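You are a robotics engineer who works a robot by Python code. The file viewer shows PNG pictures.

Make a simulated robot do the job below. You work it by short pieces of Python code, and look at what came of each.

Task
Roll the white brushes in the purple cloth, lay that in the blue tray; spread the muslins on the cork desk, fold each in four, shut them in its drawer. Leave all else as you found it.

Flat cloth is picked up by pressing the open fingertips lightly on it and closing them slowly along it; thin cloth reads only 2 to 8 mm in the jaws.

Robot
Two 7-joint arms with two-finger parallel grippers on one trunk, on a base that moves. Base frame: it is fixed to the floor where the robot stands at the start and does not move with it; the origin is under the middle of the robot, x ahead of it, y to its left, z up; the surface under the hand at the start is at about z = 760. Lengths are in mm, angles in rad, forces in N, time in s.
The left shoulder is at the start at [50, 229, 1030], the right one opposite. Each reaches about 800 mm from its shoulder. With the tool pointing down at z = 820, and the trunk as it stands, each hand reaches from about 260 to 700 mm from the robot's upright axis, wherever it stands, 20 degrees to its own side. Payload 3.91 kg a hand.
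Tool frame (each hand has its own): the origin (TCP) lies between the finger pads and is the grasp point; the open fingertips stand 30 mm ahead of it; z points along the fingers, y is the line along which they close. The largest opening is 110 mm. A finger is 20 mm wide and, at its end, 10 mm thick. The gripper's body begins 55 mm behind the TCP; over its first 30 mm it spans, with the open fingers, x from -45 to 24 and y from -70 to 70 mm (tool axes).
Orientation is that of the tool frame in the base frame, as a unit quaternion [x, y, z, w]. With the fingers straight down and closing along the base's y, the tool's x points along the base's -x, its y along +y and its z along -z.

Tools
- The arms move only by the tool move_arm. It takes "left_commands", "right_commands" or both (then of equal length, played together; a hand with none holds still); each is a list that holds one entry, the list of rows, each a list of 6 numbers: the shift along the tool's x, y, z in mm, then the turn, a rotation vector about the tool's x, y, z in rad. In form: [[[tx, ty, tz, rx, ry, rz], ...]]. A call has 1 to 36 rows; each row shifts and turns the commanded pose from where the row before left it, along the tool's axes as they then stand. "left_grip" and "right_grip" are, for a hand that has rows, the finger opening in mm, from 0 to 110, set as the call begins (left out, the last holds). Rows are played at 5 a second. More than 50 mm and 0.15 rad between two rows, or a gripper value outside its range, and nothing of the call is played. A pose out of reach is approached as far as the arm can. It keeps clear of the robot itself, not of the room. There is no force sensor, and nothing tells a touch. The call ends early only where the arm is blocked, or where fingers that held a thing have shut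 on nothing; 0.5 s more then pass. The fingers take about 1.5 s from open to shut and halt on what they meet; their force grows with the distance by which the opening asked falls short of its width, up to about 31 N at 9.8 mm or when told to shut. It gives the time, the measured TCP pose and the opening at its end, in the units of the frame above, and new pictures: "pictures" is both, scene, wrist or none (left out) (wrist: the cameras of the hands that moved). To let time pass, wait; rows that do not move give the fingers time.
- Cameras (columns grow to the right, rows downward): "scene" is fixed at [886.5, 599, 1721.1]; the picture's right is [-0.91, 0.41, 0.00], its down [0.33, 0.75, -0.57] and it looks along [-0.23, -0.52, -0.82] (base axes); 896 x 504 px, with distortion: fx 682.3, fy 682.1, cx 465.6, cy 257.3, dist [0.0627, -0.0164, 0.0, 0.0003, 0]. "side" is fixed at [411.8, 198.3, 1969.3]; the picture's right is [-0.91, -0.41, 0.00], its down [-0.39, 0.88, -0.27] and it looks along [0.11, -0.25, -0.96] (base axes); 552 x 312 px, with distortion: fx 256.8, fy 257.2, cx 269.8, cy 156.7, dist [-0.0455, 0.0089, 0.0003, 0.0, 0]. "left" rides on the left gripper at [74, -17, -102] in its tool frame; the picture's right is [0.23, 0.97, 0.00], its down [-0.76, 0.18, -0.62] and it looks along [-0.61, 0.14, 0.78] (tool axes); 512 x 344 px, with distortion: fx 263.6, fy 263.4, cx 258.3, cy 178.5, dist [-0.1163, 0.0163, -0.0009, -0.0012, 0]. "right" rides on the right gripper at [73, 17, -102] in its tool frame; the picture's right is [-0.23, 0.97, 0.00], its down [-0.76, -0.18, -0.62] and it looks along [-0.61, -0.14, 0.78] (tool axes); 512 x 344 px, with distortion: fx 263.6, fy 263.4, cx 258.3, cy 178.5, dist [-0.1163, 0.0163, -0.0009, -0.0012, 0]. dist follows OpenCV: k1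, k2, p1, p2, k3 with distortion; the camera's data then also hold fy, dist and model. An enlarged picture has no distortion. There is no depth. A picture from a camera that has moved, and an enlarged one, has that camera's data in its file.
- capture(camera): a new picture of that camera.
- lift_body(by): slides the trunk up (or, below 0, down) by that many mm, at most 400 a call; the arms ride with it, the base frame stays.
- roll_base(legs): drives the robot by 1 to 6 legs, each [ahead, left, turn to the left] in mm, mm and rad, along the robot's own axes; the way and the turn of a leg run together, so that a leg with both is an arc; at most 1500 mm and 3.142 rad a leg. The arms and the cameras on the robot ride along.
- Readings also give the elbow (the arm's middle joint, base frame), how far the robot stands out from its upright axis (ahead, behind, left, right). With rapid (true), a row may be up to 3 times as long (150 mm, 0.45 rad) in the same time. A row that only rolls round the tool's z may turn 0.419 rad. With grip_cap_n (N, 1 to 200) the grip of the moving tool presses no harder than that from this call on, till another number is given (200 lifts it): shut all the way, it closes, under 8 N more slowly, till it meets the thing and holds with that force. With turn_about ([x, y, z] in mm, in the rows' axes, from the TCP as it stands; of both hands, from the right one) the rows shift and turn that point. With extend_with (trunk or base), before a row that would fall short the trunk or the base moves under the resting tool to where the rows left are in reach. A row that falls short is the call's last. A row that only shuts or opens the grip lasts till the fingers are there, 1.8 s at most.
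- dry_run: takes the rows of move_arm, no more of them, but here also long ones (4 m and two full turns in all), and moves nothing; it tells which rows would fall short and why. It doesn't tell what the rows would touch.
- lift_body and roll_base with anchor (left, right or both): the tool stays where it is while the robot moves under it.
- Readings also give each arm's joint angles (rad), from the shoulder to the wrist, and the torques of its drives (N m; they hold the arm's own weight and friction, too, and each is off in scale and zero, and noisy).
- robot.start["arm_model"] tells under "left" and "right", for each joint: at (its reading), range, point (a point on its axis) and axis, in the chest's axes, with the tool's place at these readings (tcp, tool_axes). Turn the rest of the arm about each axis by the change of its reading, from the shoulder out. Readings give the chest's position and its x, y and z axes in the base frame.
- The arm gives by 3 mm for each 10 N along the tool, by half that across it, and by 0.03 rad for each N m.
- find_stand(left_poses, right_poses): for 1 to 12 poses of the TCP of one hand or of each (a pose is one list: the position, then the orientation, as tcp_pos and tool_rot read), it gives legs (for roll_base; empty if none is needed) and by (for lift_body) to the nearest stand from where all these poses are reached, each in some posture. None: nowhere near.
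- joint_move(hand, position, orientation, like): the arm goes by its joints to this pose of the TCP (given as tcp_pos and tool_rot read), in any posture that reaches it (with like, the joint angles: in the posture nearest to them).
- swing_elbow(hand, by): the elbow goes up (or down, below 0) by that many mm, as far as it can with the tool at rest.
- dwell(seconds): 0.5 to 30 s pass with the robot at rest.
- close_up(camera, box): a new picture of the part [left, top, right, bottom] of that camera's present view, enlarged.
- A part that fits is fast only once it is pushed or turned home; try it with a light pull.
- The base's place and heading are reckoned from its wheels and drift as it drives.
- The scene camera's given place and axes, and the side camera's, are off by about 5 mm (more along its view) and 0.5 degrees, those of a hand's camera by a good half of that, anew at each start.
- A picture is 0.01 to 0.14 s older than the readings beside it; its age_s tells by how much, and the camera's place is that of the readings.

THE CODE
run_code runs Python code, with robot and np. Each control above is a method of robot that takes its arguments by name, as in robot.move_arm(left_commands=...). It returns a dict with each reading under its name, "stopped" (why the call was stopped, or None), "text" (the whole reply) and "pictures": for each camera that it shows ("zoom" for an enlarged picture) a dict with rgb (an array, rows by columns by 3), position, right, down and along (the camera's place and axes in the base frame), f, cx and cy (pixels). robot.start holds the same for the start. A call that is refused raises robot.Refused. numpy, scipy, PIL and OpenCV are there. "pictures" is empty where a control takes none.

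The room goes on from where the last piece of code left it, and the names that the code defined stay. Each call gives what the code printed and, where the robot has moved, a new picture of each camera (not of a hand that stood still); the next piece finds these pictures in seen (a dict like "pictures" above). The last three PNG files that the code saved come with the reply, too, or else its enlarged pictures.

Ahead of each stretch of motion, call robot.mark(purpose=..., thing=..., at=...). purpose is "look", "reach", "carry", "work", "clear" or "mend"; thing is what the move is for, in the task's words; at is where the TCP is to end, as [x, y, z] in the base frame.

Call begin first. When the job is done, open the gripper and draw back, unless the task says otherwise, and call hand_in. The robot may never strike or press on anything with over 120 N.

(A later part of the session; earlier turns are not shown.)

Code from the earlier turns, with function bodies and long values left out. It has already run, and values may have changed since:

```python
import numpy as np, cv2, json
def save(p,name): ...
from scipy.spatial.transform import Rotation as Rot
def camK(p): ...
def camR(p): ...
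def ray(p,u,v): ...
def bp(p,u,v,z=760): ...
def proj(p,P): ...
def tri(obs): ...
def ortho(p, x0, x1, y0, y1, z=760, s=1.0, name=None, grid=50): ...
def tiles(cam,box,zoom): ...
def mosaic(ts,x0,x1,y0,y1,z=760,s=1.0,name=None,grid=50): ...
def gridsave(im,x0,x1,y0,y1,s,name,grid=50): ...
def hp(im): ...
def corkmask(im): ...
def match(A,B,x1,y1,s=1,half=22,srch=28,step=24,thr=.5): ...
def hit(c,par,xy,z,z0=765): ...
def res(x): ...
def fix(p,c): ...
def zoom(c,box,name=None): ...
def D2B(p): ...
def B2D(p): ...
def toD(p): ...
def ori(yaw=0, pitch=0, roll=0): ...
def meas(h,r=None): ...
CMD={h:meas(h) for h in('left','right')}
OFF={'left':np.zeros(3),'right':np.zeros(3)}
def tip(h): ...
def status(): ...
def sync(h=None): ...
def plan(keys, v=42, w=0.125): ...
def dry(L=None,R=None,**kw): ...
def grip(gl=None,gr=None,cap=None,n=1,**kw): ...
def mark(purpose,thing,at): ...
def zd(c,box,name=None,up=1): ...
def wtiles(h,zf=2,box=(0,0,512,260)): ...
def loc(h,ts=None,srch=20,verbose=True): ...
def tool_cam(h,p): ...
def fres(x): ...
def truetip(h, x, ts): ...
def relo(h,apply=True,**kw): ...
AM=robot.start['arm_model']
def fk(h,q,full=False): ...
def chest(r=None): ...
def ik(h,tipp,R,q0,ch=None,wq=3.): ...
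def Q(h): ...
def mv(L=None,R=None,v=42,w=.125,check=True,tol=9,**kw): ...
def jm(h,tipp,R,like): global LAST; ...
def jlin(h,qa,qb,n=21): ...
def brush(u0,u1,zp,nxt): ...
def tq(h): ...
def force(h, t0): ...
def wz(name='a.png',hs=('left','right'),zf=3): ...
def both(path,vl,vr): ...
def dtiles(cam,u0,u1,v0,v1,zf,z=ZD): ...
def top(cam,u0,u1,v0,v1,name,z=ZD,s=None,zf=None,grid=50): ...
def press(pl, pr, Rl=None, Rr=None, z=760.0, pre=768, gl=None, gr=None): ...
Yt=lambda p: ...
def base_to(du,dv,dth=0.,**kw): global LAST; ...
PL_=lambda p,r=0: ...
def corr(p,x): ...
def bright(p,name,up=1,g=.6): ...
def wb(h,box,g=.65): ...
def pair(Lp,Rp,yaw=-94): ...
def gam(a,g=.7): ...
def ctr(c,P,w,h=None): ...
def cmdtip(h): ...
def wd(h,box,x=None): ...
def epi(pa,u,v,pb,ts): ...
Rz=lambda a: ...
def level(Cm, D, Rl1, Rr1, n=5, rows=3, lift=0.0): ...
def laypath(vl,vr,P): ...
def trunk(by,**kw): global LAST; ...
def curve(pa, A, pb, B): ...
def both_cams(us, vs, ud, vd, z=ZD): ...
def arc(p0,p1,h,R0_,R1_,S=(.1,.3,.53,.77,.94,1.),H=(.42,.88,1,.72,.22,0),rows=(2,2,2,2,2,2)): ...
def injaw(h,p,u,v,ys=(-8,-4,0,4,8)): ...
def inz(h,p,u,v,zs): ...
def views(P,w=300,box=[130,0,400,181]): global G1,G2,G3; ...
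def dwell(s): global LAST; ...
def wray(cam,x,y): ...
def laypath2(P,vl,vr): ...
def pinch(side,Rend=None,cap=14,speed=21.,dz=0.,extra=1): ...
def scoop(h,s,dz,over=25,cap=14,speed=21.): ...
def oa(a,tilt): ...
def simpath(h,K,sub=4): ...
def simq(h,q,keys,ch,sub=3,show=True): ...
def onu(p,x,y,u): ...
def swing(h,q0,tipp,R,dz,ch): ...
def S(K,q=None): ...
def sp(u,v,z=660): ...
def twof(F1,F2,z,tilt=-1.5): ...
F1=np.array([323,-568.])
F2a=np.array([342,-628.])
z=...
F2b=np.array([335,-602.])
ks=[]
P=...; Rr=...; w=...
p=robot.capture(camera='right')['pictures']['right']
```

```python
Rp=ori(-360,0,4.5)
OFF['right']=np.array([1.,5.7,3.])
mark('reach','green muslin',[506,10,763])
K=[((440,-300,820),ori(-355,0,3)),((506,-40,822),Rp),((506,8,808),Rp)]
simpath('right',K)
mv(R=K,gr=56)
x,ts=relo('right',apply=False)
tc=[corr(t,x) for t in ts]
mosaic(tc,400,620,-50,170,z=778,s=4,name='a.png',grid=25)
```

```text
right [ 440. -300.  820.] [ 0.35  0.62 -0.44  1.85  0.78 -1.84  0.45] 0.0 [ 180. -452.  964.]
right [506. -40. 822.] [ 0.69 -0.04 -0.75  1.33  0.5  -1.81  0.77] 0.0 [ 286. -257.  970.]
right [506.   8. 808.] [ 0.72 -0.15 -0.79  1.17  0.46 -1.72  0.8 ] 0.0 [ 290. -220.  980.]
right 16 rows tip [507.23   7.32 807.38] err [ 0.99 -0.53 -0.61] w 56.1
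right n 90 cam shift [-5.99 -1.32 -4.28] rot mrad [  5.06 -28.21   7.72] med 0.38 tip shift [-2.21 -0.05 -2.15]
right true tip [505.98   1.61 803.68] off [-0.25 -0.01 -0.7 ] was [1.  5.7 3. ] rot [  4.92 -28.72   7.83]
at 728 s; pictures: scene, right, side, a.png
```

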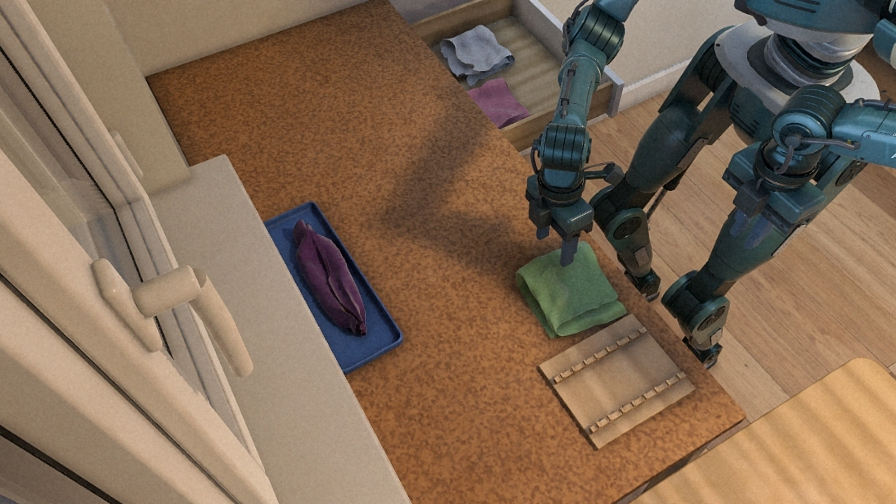

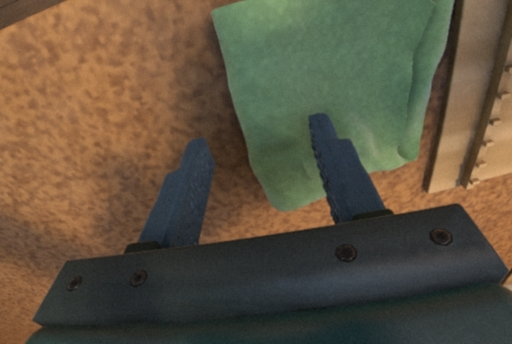

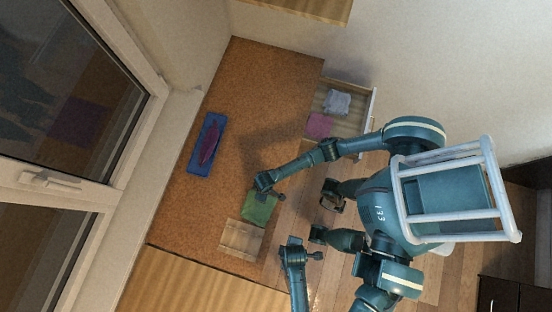

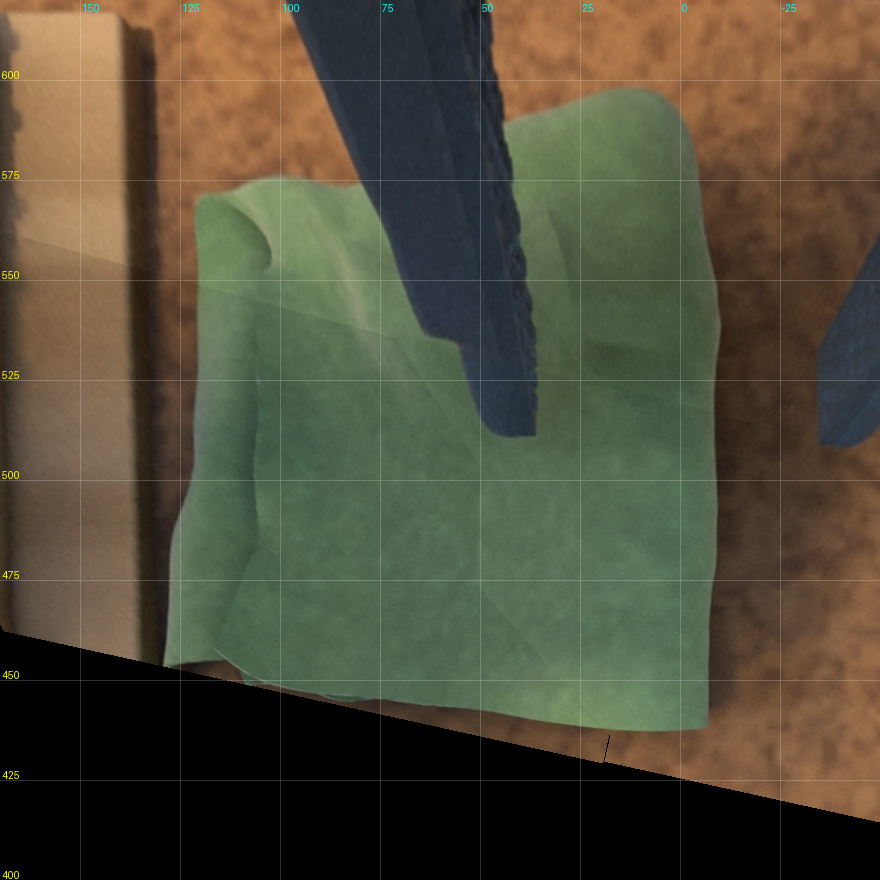

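```python
Rp=ori(-360,0,3.7)
mv(R=[((503,11,785),Rp,2),((503,13,764),Rp,3)],gr=64)
z=764
for i in range(4):
    if (meas('right')[0]-CMD['right'][0])[2]>0.9:break
    z-=1.7;mv(R=[((503,13,z),Rp,1)])
p=wd('right',[106,0,466,240]);bright(p,'c.png',2,.8)
mark('work','green muslin',[503,42,762])
scoop('right',+1,-1.5)
p=wd('right',[106,0,466,240]);bright(p,'a.png',2,.8)
zd('scene',ctr('scene',[510,70,785],170),'b.png')
```

```text
right 5 rows tip [504.15  12.1  762.86] err [ 1.04 -0.88 -1.14] w 64.4
right 1 rows tip [504.16  12.2  762.86] err [ 1.05 -0.78  0.56] w 64.4
right 1 rows tip [504.12  12.15 762.66] err [ 0.95 -0.77  2.06] w 64.4
right 17 rows tip [504.82  42.22 762.56] err [ 1.66 -1.89  1.45] w 9.2
at 734 s; pictures: scene, right, side, c.png, a.png, b.png
```

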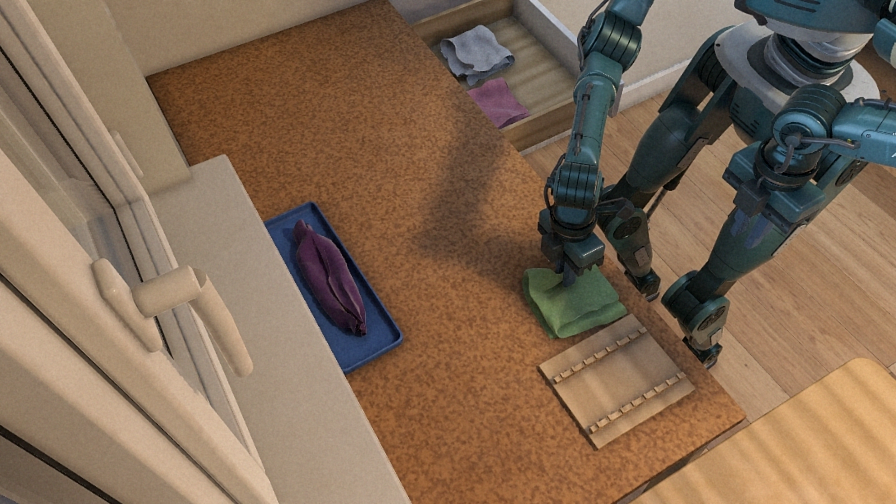

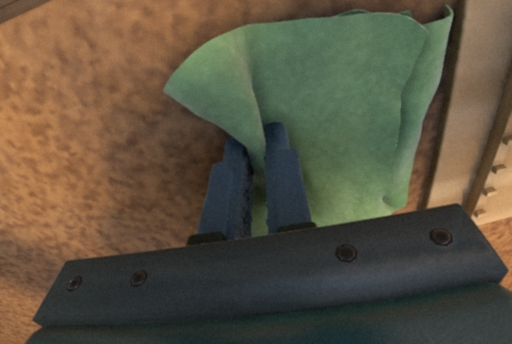

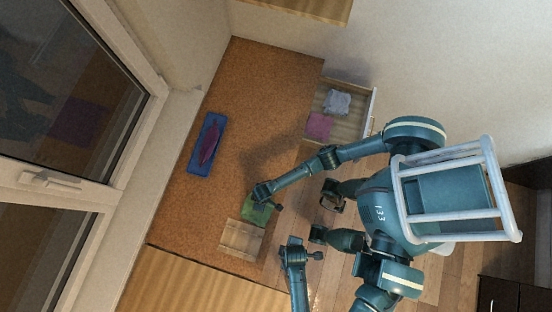

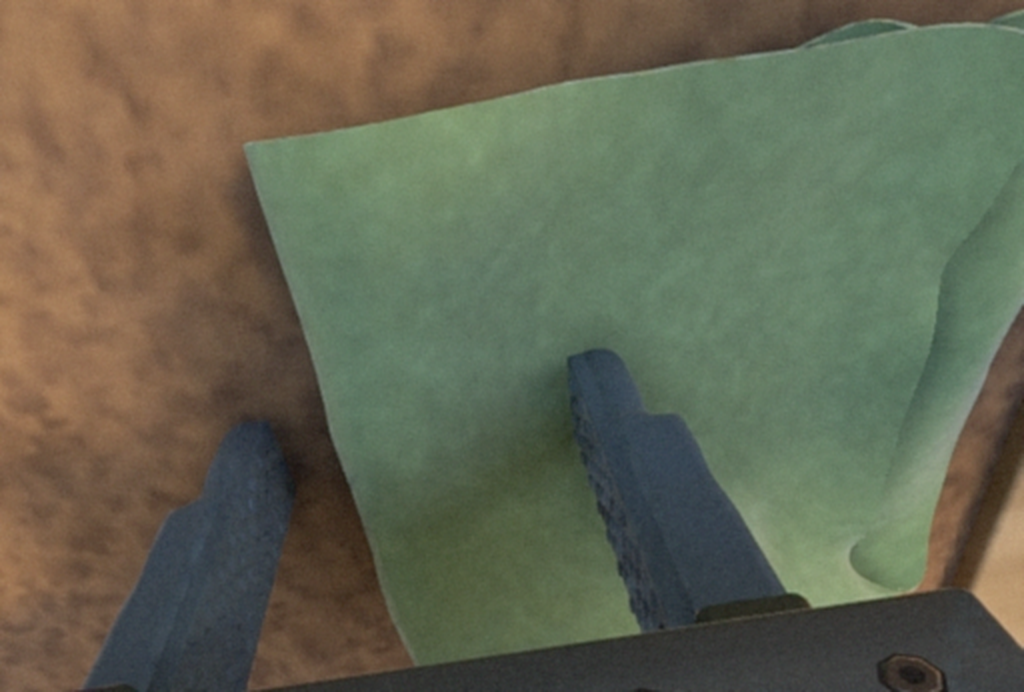

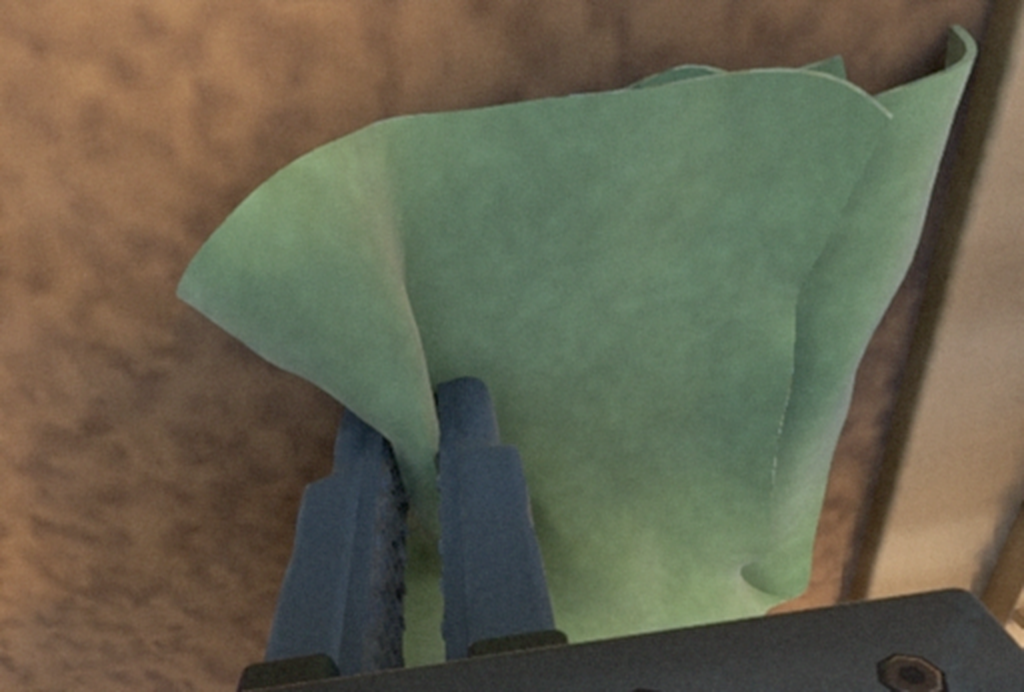

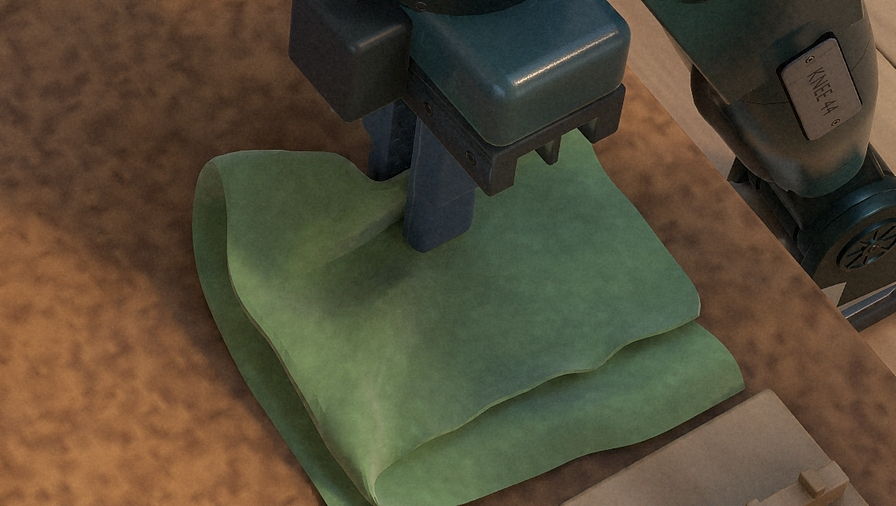

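```python
mark('carry','green muslin',[190,-500,664])
mv(R=[((503,44,768),Rp,2),((503,42,805),ori(-360,1,5),3),((500,30,895),ori(-360,5,6),5)])
zd('scene',ctr('scene',[500,30,835],220),'b.png')
p=wd('right',[106,0,406,200]);bright(p,'a.png',2,.8)
zd('side',ctr('side',[500,30,840],70),'c.png')
```

```text
right 10 rows tip [500.4   29.49 894.09] err [ 0.25 -0.46 -0.92] w 6.6
at 738 s; pictures: scene, right, side, b.png, a.png, c.png
```

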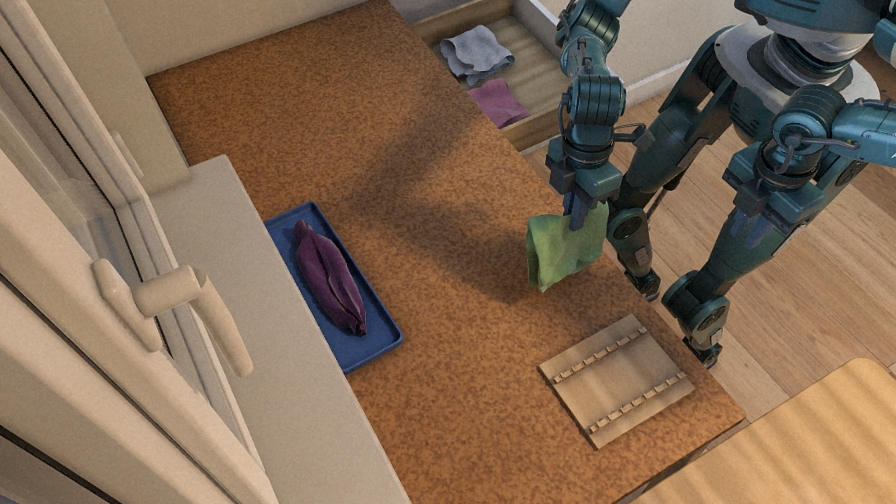

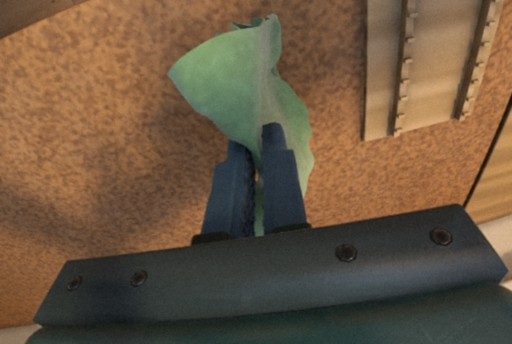

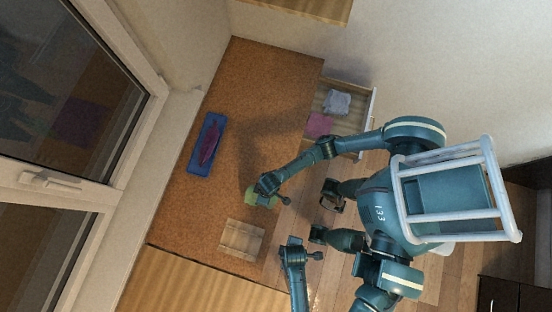

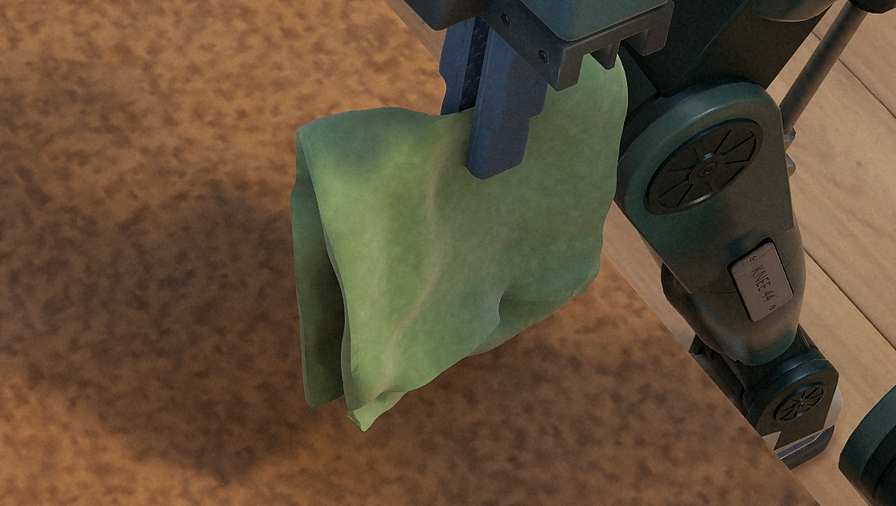

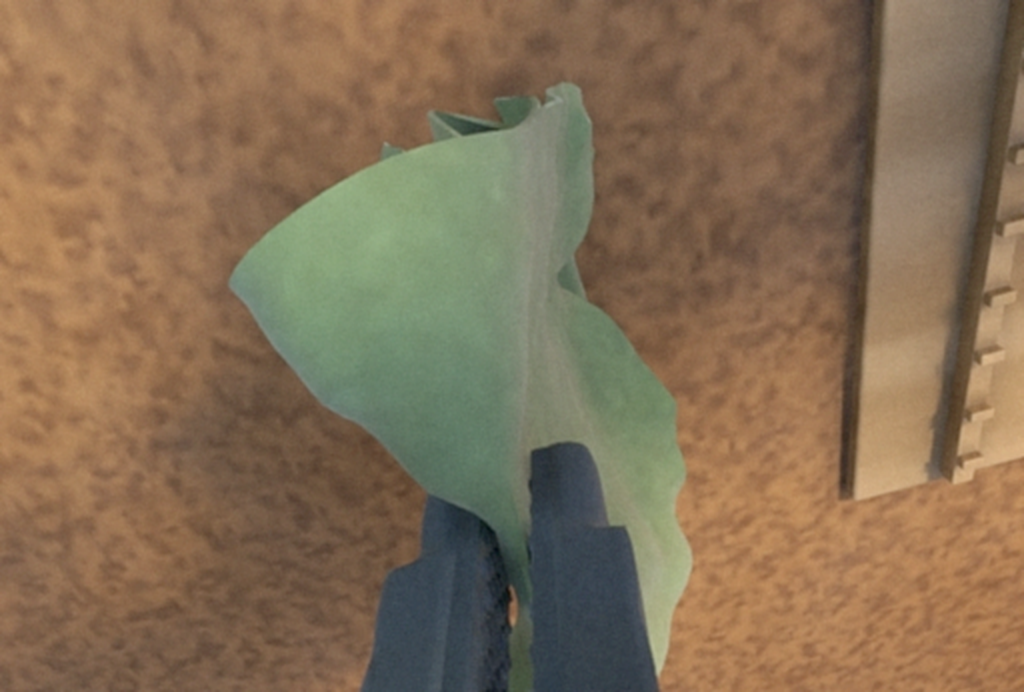

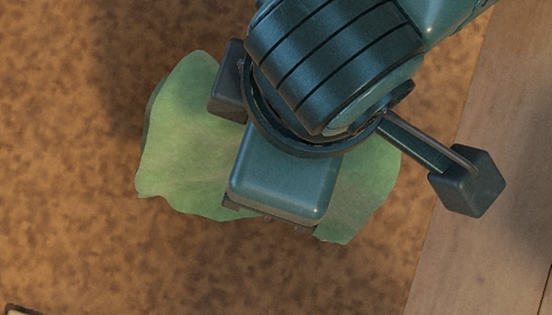

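```python
K1=[((460,-280,893),ori(-360,6,6),8),((280,-395,862),ori(-360,0,20),6),((192,-392,812),ori(-360,0,22),4),((189,-385,772),ori(-360,0,20),2)]
simpath('right',K1)
mv(R=K1)
status()
zd('scene',ctr('scene',[190,-400,720],200),'b.png')
p=robot.capture(camera='right')['pictures']['right'];bright(p,'a.png',2,.7)
```

```text
right [ 460. -280.  893.] [ 0.47  0.62 -0.41  1.97  0.86 -1.92  0.63] 0.0 [ 206. -453.  978.]
right [ 280. -395.  862.] [-0.46  0.72  0.48  2.2   1.23 -1.82  0.19] 0.0 [ -11. -487.  988.]
right [ 192. -392.  812.] [-0.8   0.5   0.62  2.26  1.15 -1.69 -0.07] 0.0 [-106. -433. 1003.]
right [ 189. -385.  772.] [-0.8   0.46  0.51  2.2   1.02 -1.59 -0.11] 0.0 [-109. -421.  997.]
right 20 rows tip [ 190.23 -386.43  770.64] err [ 1.09 -1.23 -1.29] w 6.3
left tip [343.68 194.35 949.09] meas-cmd [0.  0.  0.2] rot err mrad [0. 0. 0.] w 14.9 elb [ 219.  458. 1242.]
   q [1.97, 1.18, -2.15, 2.42, 1.51, -1.32, 1.23] tq [7.21, -3.04, 4.91, 0.21, 0.06, 0.0, 0.02]
right tip [ 190.23 -386.43  770.64] meas-cmd [ 1.09 -1.23 -1.29] rot err mrad [-7.23 -5.61  1.29] w 6.3 elb [  87. -587. 1231.]
   q [-0.16, 1.73, -1.0, 2.2, 1.33, -0.36, 0.46] tq [2.96, 10.02, 4.19, 4.58, 0.09, 0.52, -0.23]
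t 742.9 stopped None chest [  31.68  -47.89 1200.1 ]
at 743 s; pictures: scene, right, side, b.png, a.png
```

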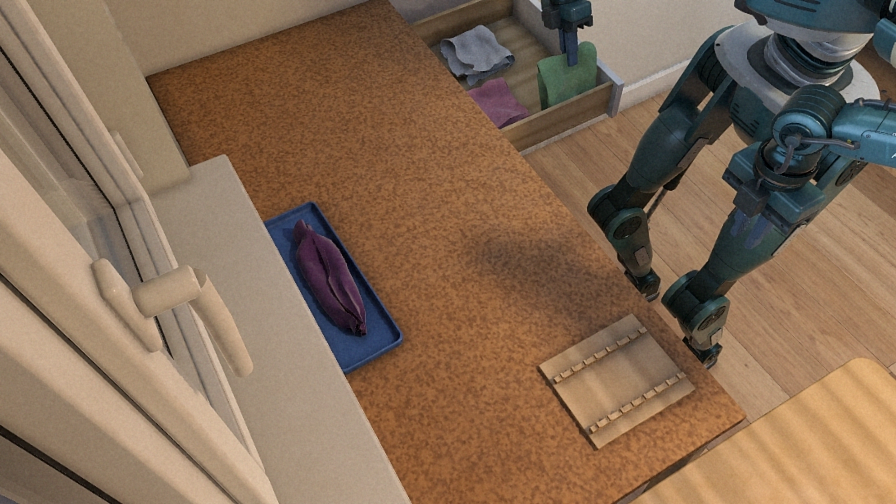

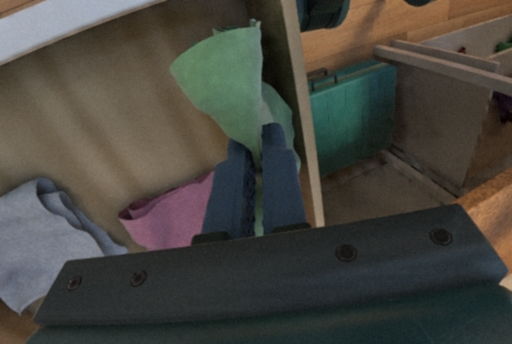

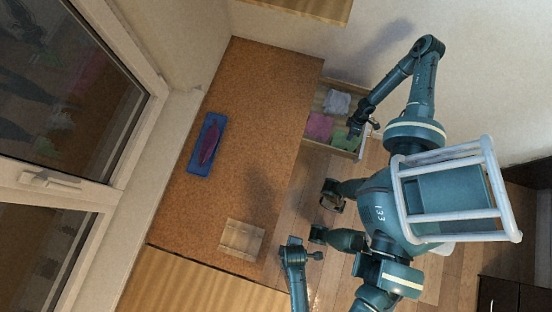

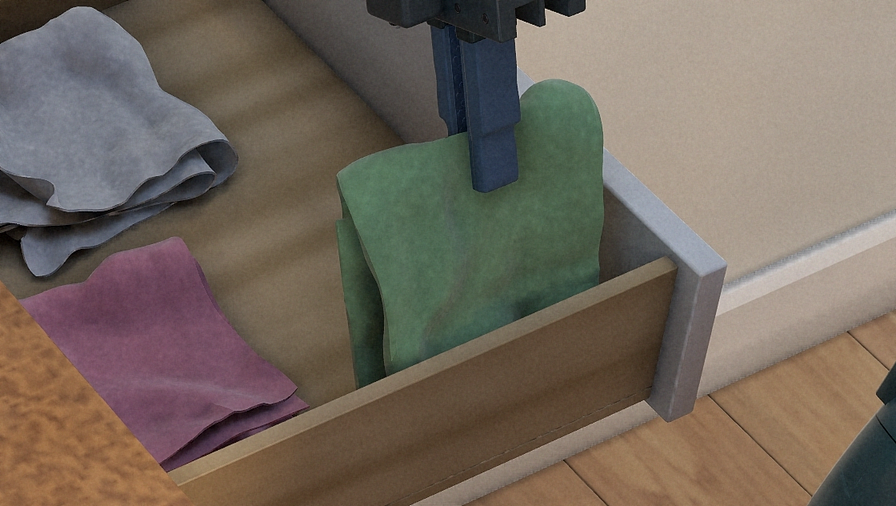

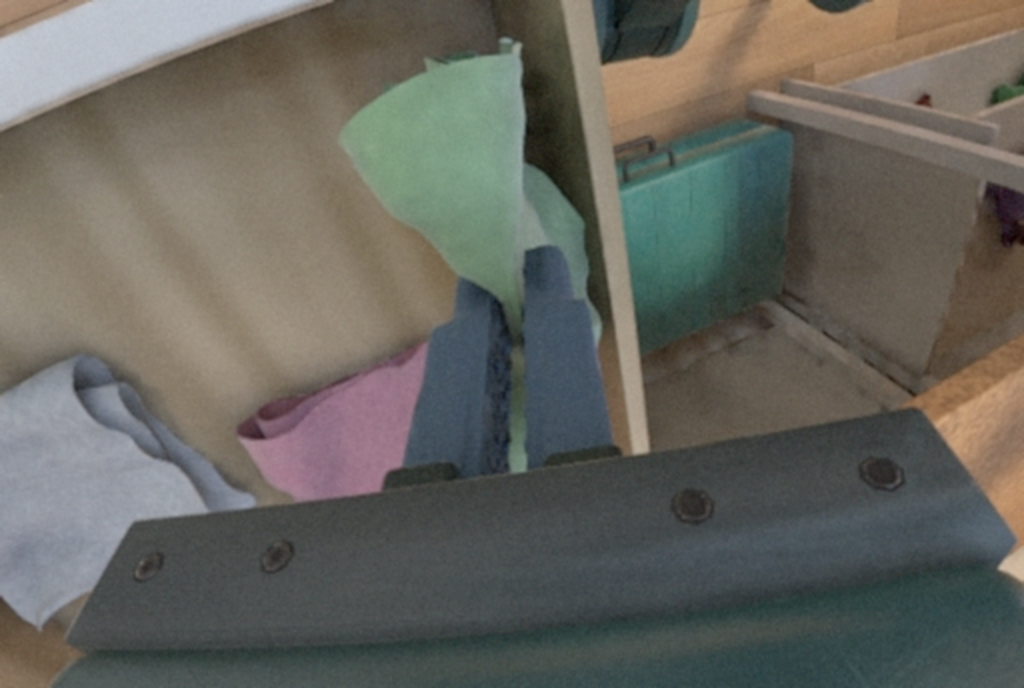

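```python
K2=[((189,-385,757),ori(-360,0,20),2),((189,-425,737),ori(-360,0,22),3),((189,-497,665),ori(-360,0,26),6)]
simpath('right',K2)
mv(R=K2)
status()
zd('scene',ctr('scene',[190,-450,680],170),'b.png')
top('side',90,330,-600,-320,'a.png',z=660,grid=25)
p=robot.capture(camera='right')['pictures']['right'];bright(p,'c.png',2,.7)
```

```text
right [ 189. -385.  757.] [-0.16  1.68 -1.    2.16  1.33 -0.37  0.44] 0.0 [  85. -588. 1216.]
right [ 189. -425.  737.] [-0.14  1.66 -1.05  1.98  1.85 -0.35 -0.12] 0.0 [  83. -588. 1210.]
right [ 189. -497.  665.] [-0.15  1.42 -1.02  1.46  2.37 -0.59 -0.79] 0.0 [  73. -582. 1137.]
right 11 rows tip [ 190.16 -498.51  664.42] err [ 1.05 -1.48 -0.56] w 6.3
left tip [343.58 194.4  949.19] meas-cmd [-0.09  0.11  0.3 ] rot err mrad [-2.    0.11  0.  ] w 14.9 elb [ 219.  458. 1242.]
   q [1.97, 1.18, -2.15, 2.42, 1.51, -1.32, 1.23] tq [7.06, -3.17, 4.79, 0.33, 0.02, -0.01, 0.04]
right tip [ 190.16 -498.51  664.42] meas-cmd [ 1.05 -1.48 -0.56] rot err mrad [-1.42 -3.23 -1.26] w 6.3 elb [  74. -582. 1136.]
   q [-0.14, 1.42, -1.03, 1.45, 2.37, -0.59, -0.8] tq [3.78, 12.04, 4.16, 1.84, 0.13, -0.19, -0.23]
t 745.7 stopped None chest [  31.58  -47.88 1200.1 ]
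at 746 s; pictures: scene, right, side, b.png, a.png, c.png
```

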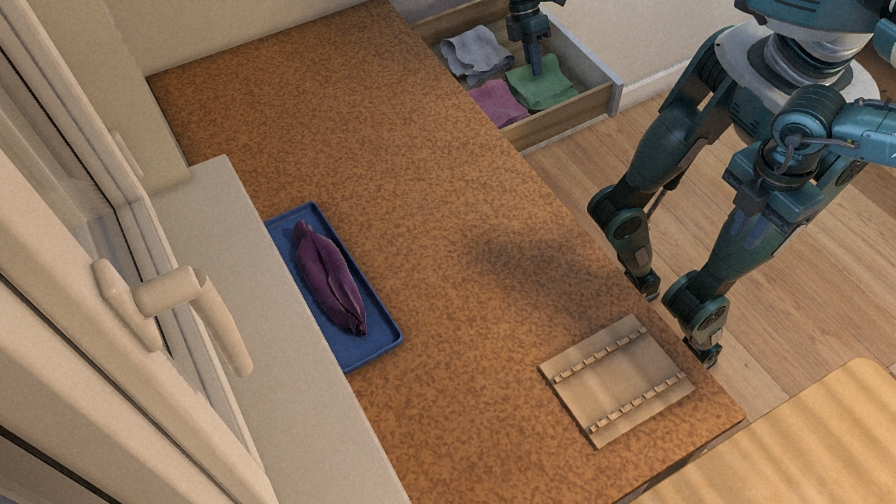

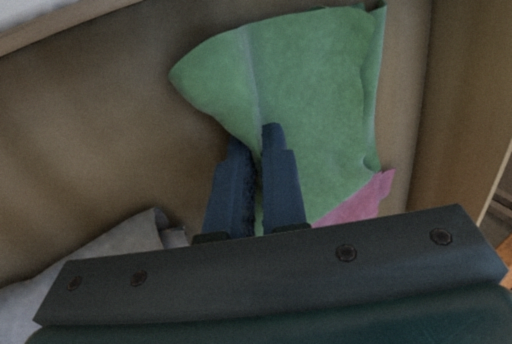

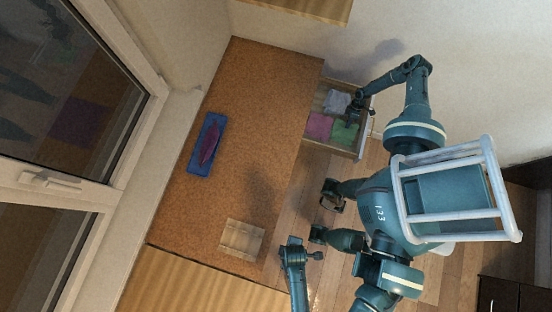

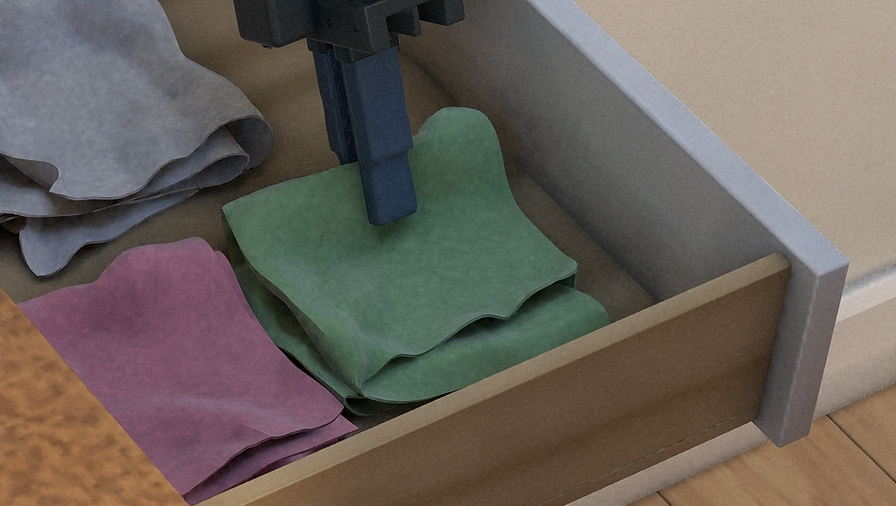

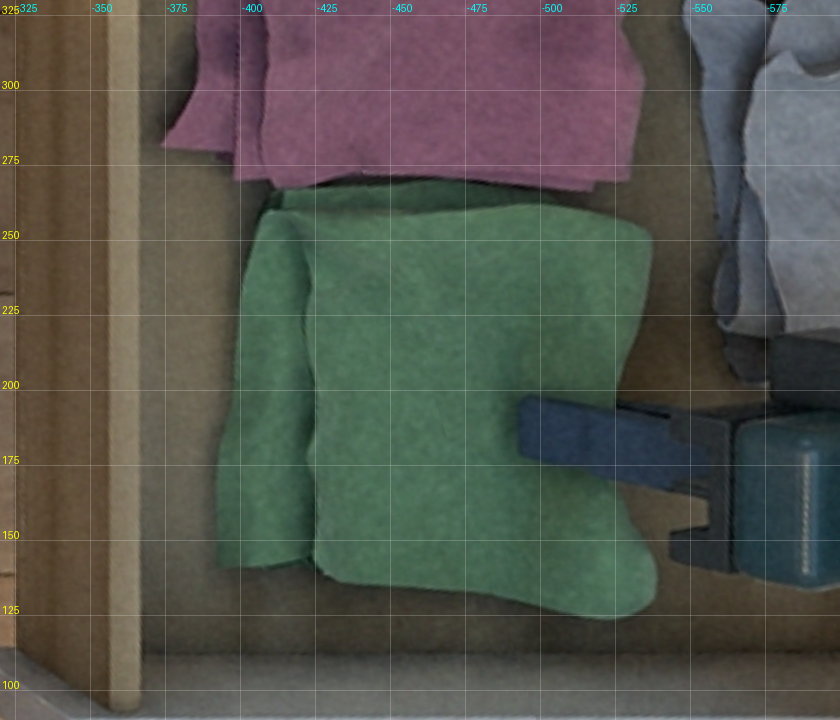

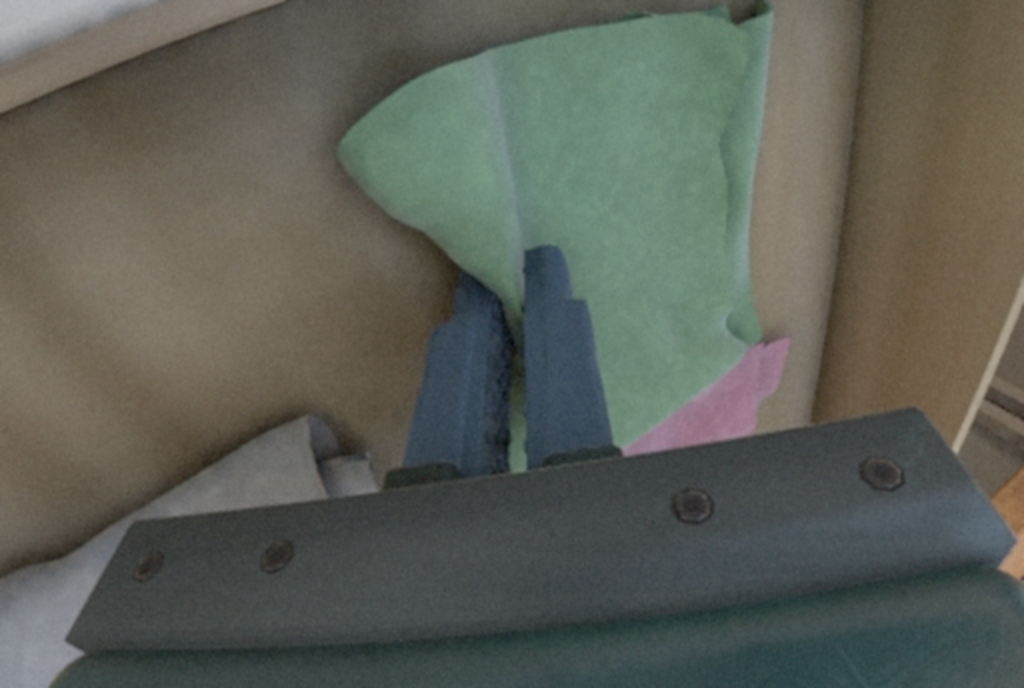

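```python
mark('clear','green muslin',[175,-545,780])
Rl=CMD['right'][1]
mv(R=[((189,-497,668),Rl,4)],gr=34,cap=200)
mv(R=[((189,-520,712),Rl,2),((175,-540,780),ori(-365,8,20),3)])
zd('scene',ctr('scene',[250,-520,680],230),'b.png')
top('side',90,430,-760,-320,'a.png',z=660,grid=25)
for yaw in(-360,-400,-450):
    print(yaw)
    Rq=ori(yaw,48,0)
    simpath('right',[((70,-535,780),ori((yaw-365)/2,30,8)),((55,-532,715),Rq),((86,-532,695),Rq),((250,-532,695),Rq),((420,-532,695),Rq),((330,-500,760),Rq)])
```

```text
right 4 rows tip [ 190.51 -498.05  667.02] err [ 1.41 -1.01 -0.96] w 34.3
right 5 rows tip [ 175.83 -541.49  779.22] err [ 0.67 -1.52 -0.82] w 34.3
-360
right [  70. -535.  780.] [ 1.34  2.42 -2.52  1.88  2.75 -0.35 -1.76] 0.0 [-149. -488. 1235.]
right [  55. -532.  715.] [ 1.63  2.55 -2.55  1.63  2.72 -0.59 -1.99] 84.6 [-175. -456. 1168.]
right [  86. -532.  695.] [ 1.75  2.55 -2.55  1.61  2.54 -0.58 -1.83] 88.7 [-169. -457. 1140.]
right [ 250. -532.  695.] [ 2.12  2.55 -2.55  1.7   1.79 -0.55 -1.12] 72.2 [-131. -457. 1055.]
right [ 420. -532.  695.] [ 2.69  2.55 -2.55  1.5   1.38 -0.89 -0.88] 109.3 [ -20. -459.  968.]
right [ 330. -500.  760.] [ 2.21  2.55 -2.55  1.95  1.28 -0.58 -0.55] 52.8 [-117. -458. 1037.]
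-400
right [  70. -535.  780.] [ 1.33  2.4  -2.53  1.88  2.83 -0.34 -1.47] 0.0 [-144. -492. 1238.]
right [  55. -532.  715.] [ 1.63  2.55 -2.55  1.63  2.72 -0.59 -1.29] 84.6 [-175. -456. 1168.]
right [  86. -532.  695.] [ 1.75  2.55 -2.55  1.61  2.54 -0.58 -1.13] 88.8 [-169. -457. 1140.]
right [ 250. -532.  695.] [ 2.12  2.55 -2.55  1.7   1.79 -0.55 -0.42] 72.3 [-131. -457. 1055.]
right [ 420. -532.  695.] [ 2.69  2.55 -2.55  1.5   1.38 -0.89 -0.18] 109.4 [ -20. -459.  968.]
right [ 330. -500.  760.] [ 2.21  2.55 -2.55  1.95  1.28 -0.58  0.15] 52.8 [-117. -458. 1037.]
-450
right [  70. -535.  780.] [ 1.32  2.39 -2.53  1.88  2.84 -0.34 -1.04] 0.0 [-144. -493. 1238.]
right [  55. -532.  715.] [ 1.63  2.55 -2.55  1.63  2.72 -0.59 -0.42] 84.6 [-175. -456. 1168.]
right [  86. -532.  695.] [ 1.75  2.55 -2.55  1.61  2.54 -0.58 -0.26] 88.8 [-169. -457. 1140.]
right [ 250. -532.  695.] [ 2.12  2.55 -2.55  1.7   1.79 -0.55  0.46] 72.3 [-131. -457. 1055.]
right [ 420. -532.  695.] [ 2.69  2.55 -2.55  1.5   1.38 -0.89  0.69] 109.4 [ -20. -459.  968.]
right [ 330. -500.  760.] [ 2.21  2.55 -2.55  1.95  1.28 -0.58  1.02] 52.8 [-117. -458. 1038.]
at 749 s; pictures: scene, right, side, b.png, a.png
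```

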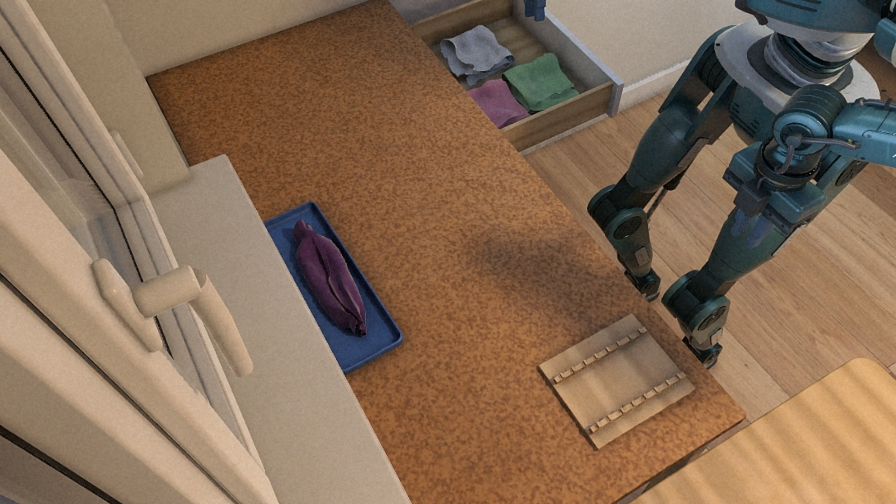

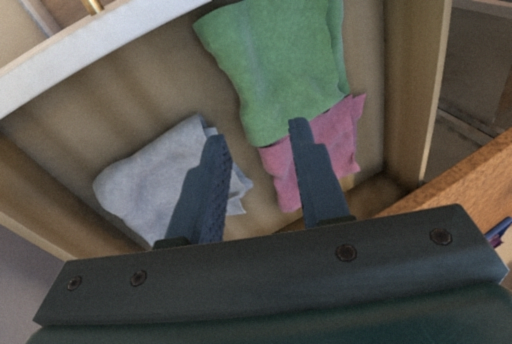

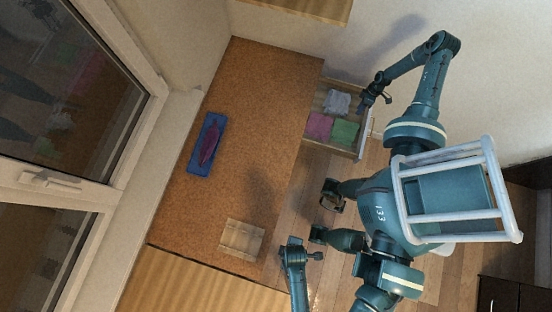

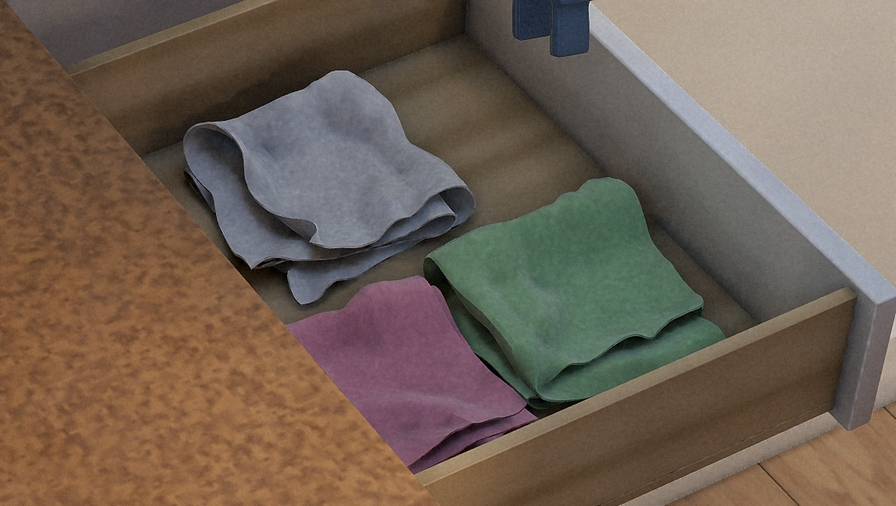

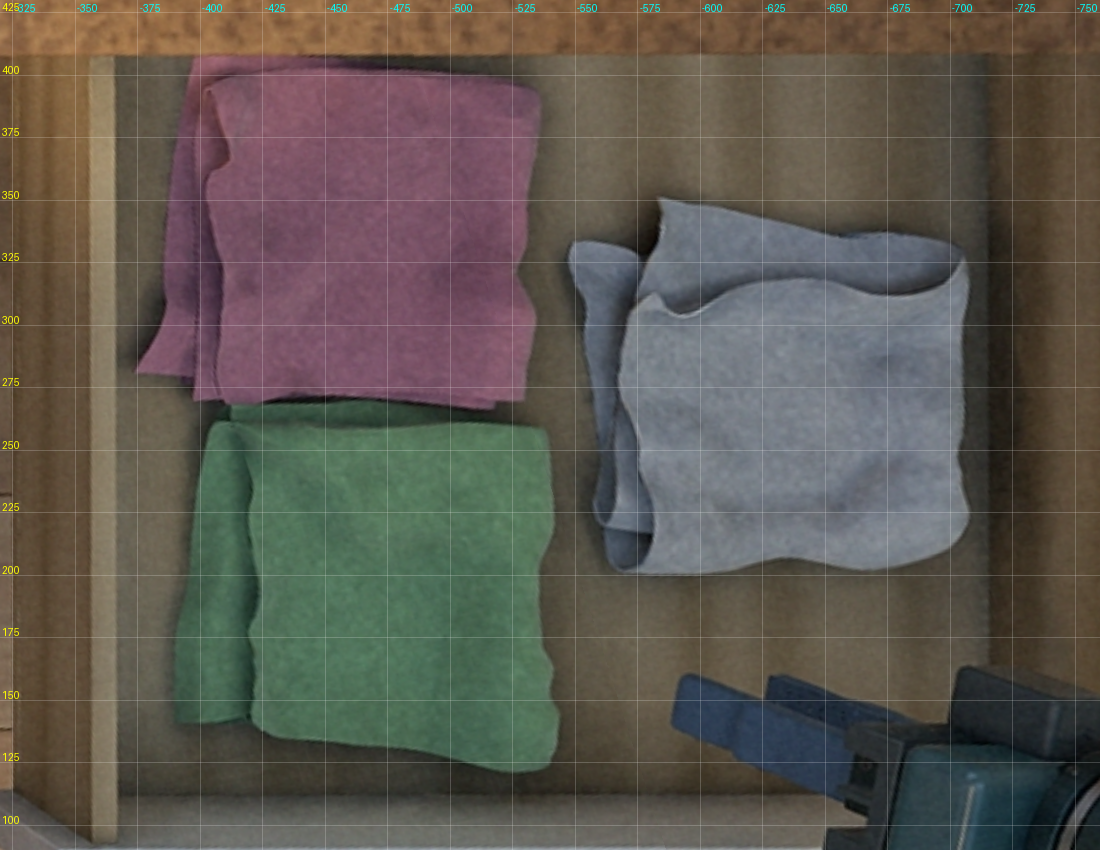

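```python
status()
c1,Rc0=chest()
def pushkeys(p0,p1,yaw=-360):
    return [((80,-535,778),ori(yaw,p0*.7,8)),((62,-532,730),ori(yaw,p0,0)),((84,-532,700),ori(yaw,p0,0)),((250,-532,698),ori(yaw,(p0+p1)/2,0)),((420,-532,696),ori(yaw,p1,0)),((330,-480,790),ori(yaw,p1-15,0))]
print('no swing');simpath('right',pushkeys(15,40))
for dz in(-120,-180):
    q=swing('right',Q('right'),cmdtip('right'),CMD['right'][1],dz,(c1,Rc0))
    simq('right',q,[(np.array(k[0],float),k[1],c1) for k in [(cmdtip('right'),CMD['right'][1])]+pushkeys(40,40)],Rc0,sub=5)
```

```text
left tip [343.68 194.35 949.09] meas-cmd [0.  0.  0.2] rot err mrad [0. 0. 0.] w 14.9 elb [ 219.  458. 1242.]
   q [1.97, 1.18, -2.15, 2.42, 1.51, -1.32, 1.23] tq [7.28, -2.76, 4.9, 0.44, 0.06, -0.02, 0.03]
right tip [ 175.83 -541.49  779.22] meas-cmd [ 0.67 -1.52 -0.82] rot err mrad [ 0.67 -6.88  3.43] w 34.3 elb [  60. -581. 1267.]
   q [0.2, 1.85, -1.49, 1.79, 2.85, -0.44, -1.12] tq [1.61, 11.88, 3.87, 0.75, 0.24, -0.41, -0.31]
t 748.7 stopped None chest [  31.67  -47.99 1200.5 ]
no swing
right [  80. -535.  778.] [ 0.7   2.02 -2.14  2.    2.8  -0.1  -1.46] 0.0 [ -14. -562. 1285.]
right [  62. -532.  730.] [ 0.97  1.9  -2.55  1.95  2.04  0.26 -0.78] 0.4 [ -11. -573. 1238.]
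right [  84. -532.  700.] [ 0.91  1.71 -2.55  1.87  2.08  0.37 -0.68] 0.0 [  37. -586. 1206.]
right [ 250. -532.  698.] [ 1.02  1.56 -2.36  1.8   2.3   0.34 -0.77] 0.0 [  80. -588. 1179.]
right [ 420. -532.  696.] [ 1.04  1.27 -2.2   1.51  2.25  0.35 -0.54] 0.0 [ 159. -571. 1136.]
right [ 330. -480.  790.] [-0.83  2.01 -0.39  2.1   2.84  0.41 -0.9 ] 0.5 [ 178. -563. 1271.]
Traceback (most recent call last):
  File "code325", line 7, in <module>
    q=swing('right',Q('right'),cmdtip('right'),CMD['right'][1],dz,(c1,Rc0))
  File "code277", line 7, in swing
    q=least_squares(f,q0,bounds=(rg[:,0]+.02,rg[:,1]-.02)).x;print('swing',q.round(2),el(q).round());return q
      ~~~~~~~~~~~~~^^^^^^^^^^^^^^^^^^^^^^^^^^^^^^^^^^^^^^^
ValueError: Initial guess is outside of provided bounds
at 749 s; pictures: none, as the robot has not moved
```

```python
rg=np.array(AM['right']['range']);qc=np.clip(Q('right'),rg[:,0]+.03,rg[:,1]-.03)
for dz in(-130,-190,-230):
    q=qc
    for i in range(4):
        import io,contextlib
        with contextlib.redirect_stdout(io.StringIO()):q=swing('right',np.clip(q,rg[:,0]+.03,rg[:,1]-.03),cmdtip('right'),CMD['right'][1],dz/4,(c1,Rc0))
    print(dz,q.round(2),ik('right',cmdtip('right'),CMD['right'][1],q)[2].round())
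    simq('right',q,[(np.array(k[0],float),k[1],c1) for k in [(cmdtip('right'),CMD['right'][1])]+pushkeys(40,40)],Rc0,sub=5)
```

```text
-130 [ 1.85  2.24 -2.38  1.8   1.66 -1.06 -0.4 ] [ -97. -527. 1137.]
right [  80. -535.  778.] [  32.  -48. 1200.] [ 1.5   2.55 -2.45  1.91  2.1  -0.47 -1.23] 0.1 [-176. -458. 1202.]
right [  62. -532.  730.] [  32.  -48. 1200.] [ 1.56  2.55 -2.55  1.77  2.58 -0.43 -1.83] 53.6 [-176. -456. 1186.]
right [  84. -532.  700.] [  32.  -48. 1200.] [ 1.7   2.55 -2.55  1.71  2.31 -0.47 -1.59] 67.5 [-172. -457. 1152.]
right [ 250. -532.  698.] [  32.  -48. 1200.] [ 2.14  2.55 -2.55  1.76  1.48 -0.61 -0.81] 56.9 [-128. -457. 1052.]
right [ 420. -532.  696.] [  32.  -48. 1200.] [ 2.73  2.55 -2.55  1.54  1.22 -1.   -0.73] 104.2 [ -12. -459.  965.]
right [ 330. -480.  790.] [  32.  -48. 1200.] [ 2.43  2.55 -2.55  2.12  0.9  -1.2  -0.15] 33.0 [ -78. -458. 1001.]
-190 [ 2.1   2.41 -2.36  1.8   1.47 -1.31 -0.4 ] [-111. -492. 1077.]
right [  80. -535.  778.] [  32.  -48. 1200.] [ 1.5   2.55 -2.45  1.91  2.1  -0.47 -1.23] 0.1 [-176. -458. 1202.]
right [  62. -532.  730.] [  32.  -48. 1200.] [ 1.56  2.55 -2.55  1.77  2.58 -0.43 -1.83] 53.6 [-176. -456. 1186.]
right [  84. -532.  700.] [  32.  -48. 1200.] [ 1.7   2.55 -2.55  1.71  2.31 -0.47 -1.59] 67.5 [-172. -457. 1152.]
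right [ 250. -532.  698.] [  32.  -48. 1200.] [ 2.14  2.55 -2.55  1.76  1.48 -0.61 -0.81] 56.9 [-128. -457. 1052.]
right [ 420. -532.  696.] [  32.  -48. 1200.] [ 2.73  2.55 -2.55  1.54  1.22 -1.   -0.73] 104.2 [ -12. -459.  965.]
right [ 330. -480.  790.] [  32.  -48. 1200.] [ 2.43  2.55 -2.55  2.12  0.9  -1.2  -0.15] 33.0 [ -78. -458. 1001.]
-230 [ 2.25  2.53 -2.32  1.8   1.35 -1.47 -0.43] [-108. -465. 1037.]
right [  80. -535.  778.] [  32.  -48. 1200.] [ 1.5   2.55 -2.45  1.91  2.1  -0.47 -1.23] 0.1 [-176. -458. 1202.]
right [  62. -532.  730.] [  32.  -48. 1200.] [ 1.56  2.55 -2.55  1.77  2.58 -0.43 -1.83] 53.6 [-176. -456. 1186.]
right [  84. -532.  700.] [  32.  -48. 1200.] [ 1.7   2.55 -2.55  1.71  2.31 -0.47 -1.59] 67.5 [-172. -457. 1152.]
right [ 250. -532.  698.] [  32.  -48. 1200.] [ 2.14  2.55 -2.55  1.76  1.48 -0.61 -0.81] 56.9 [-128. -457. 1052.]
right [ 420. -532.  696.] [  32.  -48. 1200.] [ 2.73  2.55 -2.55  1.54  1.22 -1.   -0.73] 104.2 [ -12. -459.  965.]
right [ 330. -480.  790.] [  32.  -48. 1200.] [ 2.43  2.55 -2.55  2.12  0.9  -1.2  -0.15] 33.0 [ -78. -458. 1001.]
at 749 s; pictures: none, as the robot has not moved
```

```python
def fkD(h,q):
    p,r,J=fk(h,q,True);R_=Rot.from_matrix(Rc0@r);P=Rc0@p+c1+OFF[h]
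    return P+R_.apply([0,0,30]),R_,Rc0@J[3]+c1,Rc0@J[5]+c1
q0=Q('right')
for yaw in(-360,-400):
  for T in([50,-535,790],):
    Rt=ori(yaw,38,0)
    qg,e,el=ik('right',T,Rt,np.array([-.8,.15,1.,1.95,1.4,-1.2,-.9]));print(yaw,T,qg.round(2),e,el.round())
    for s in np.linspace(0,1,9):
        t,R_,el,wr=fkD('right',q0+(qg-q0)*s)
        cam=t+R_.apply([90,17,-132])
        print('  ',round(s,2),t.round(),'z_t',R_.apply([0,0,1]).round(2),'el',el.round(),'wr',wr.round(),'cam',cam.round())
    Rq=ori(yaw,42,0)
    simq('right',qg,[(np.array(k[0],float),k[1],c1) for k in [(T,Rt),((60,-532,720),Rq),((84,-532,698),Rq),((250,-532,698),Rq),((420,-532,698),Rq),((330,-480,790),ori(yaw,25,0))]],Rc0,sub=5)
```

```text
-360 [50, -535, 790] [-0.99 -0.1   1.2   1.88  1.54 -1.21 -1.38] 0.03516576740698945 [-178. -262. 1025.]
Traceback (most recent call last):
  File "code327", line 10, in <module>
    t,R_,el,wr=fkD('right',q0+(qg-q0)*s)
               ~~~^^^^^^^^^^^^^^^^^^^^^^
  File "code327", line 2, in fkD
    p,r,J=fk(h,q,True);R_=Rot.from_matrix(Rc0@r);P=Rc0@p+c1+OFF[h]
    ^^^^^
ValueError: too many values to unpack (expected 3)
at 749 s; pictures: none, as the robot has not moved
```

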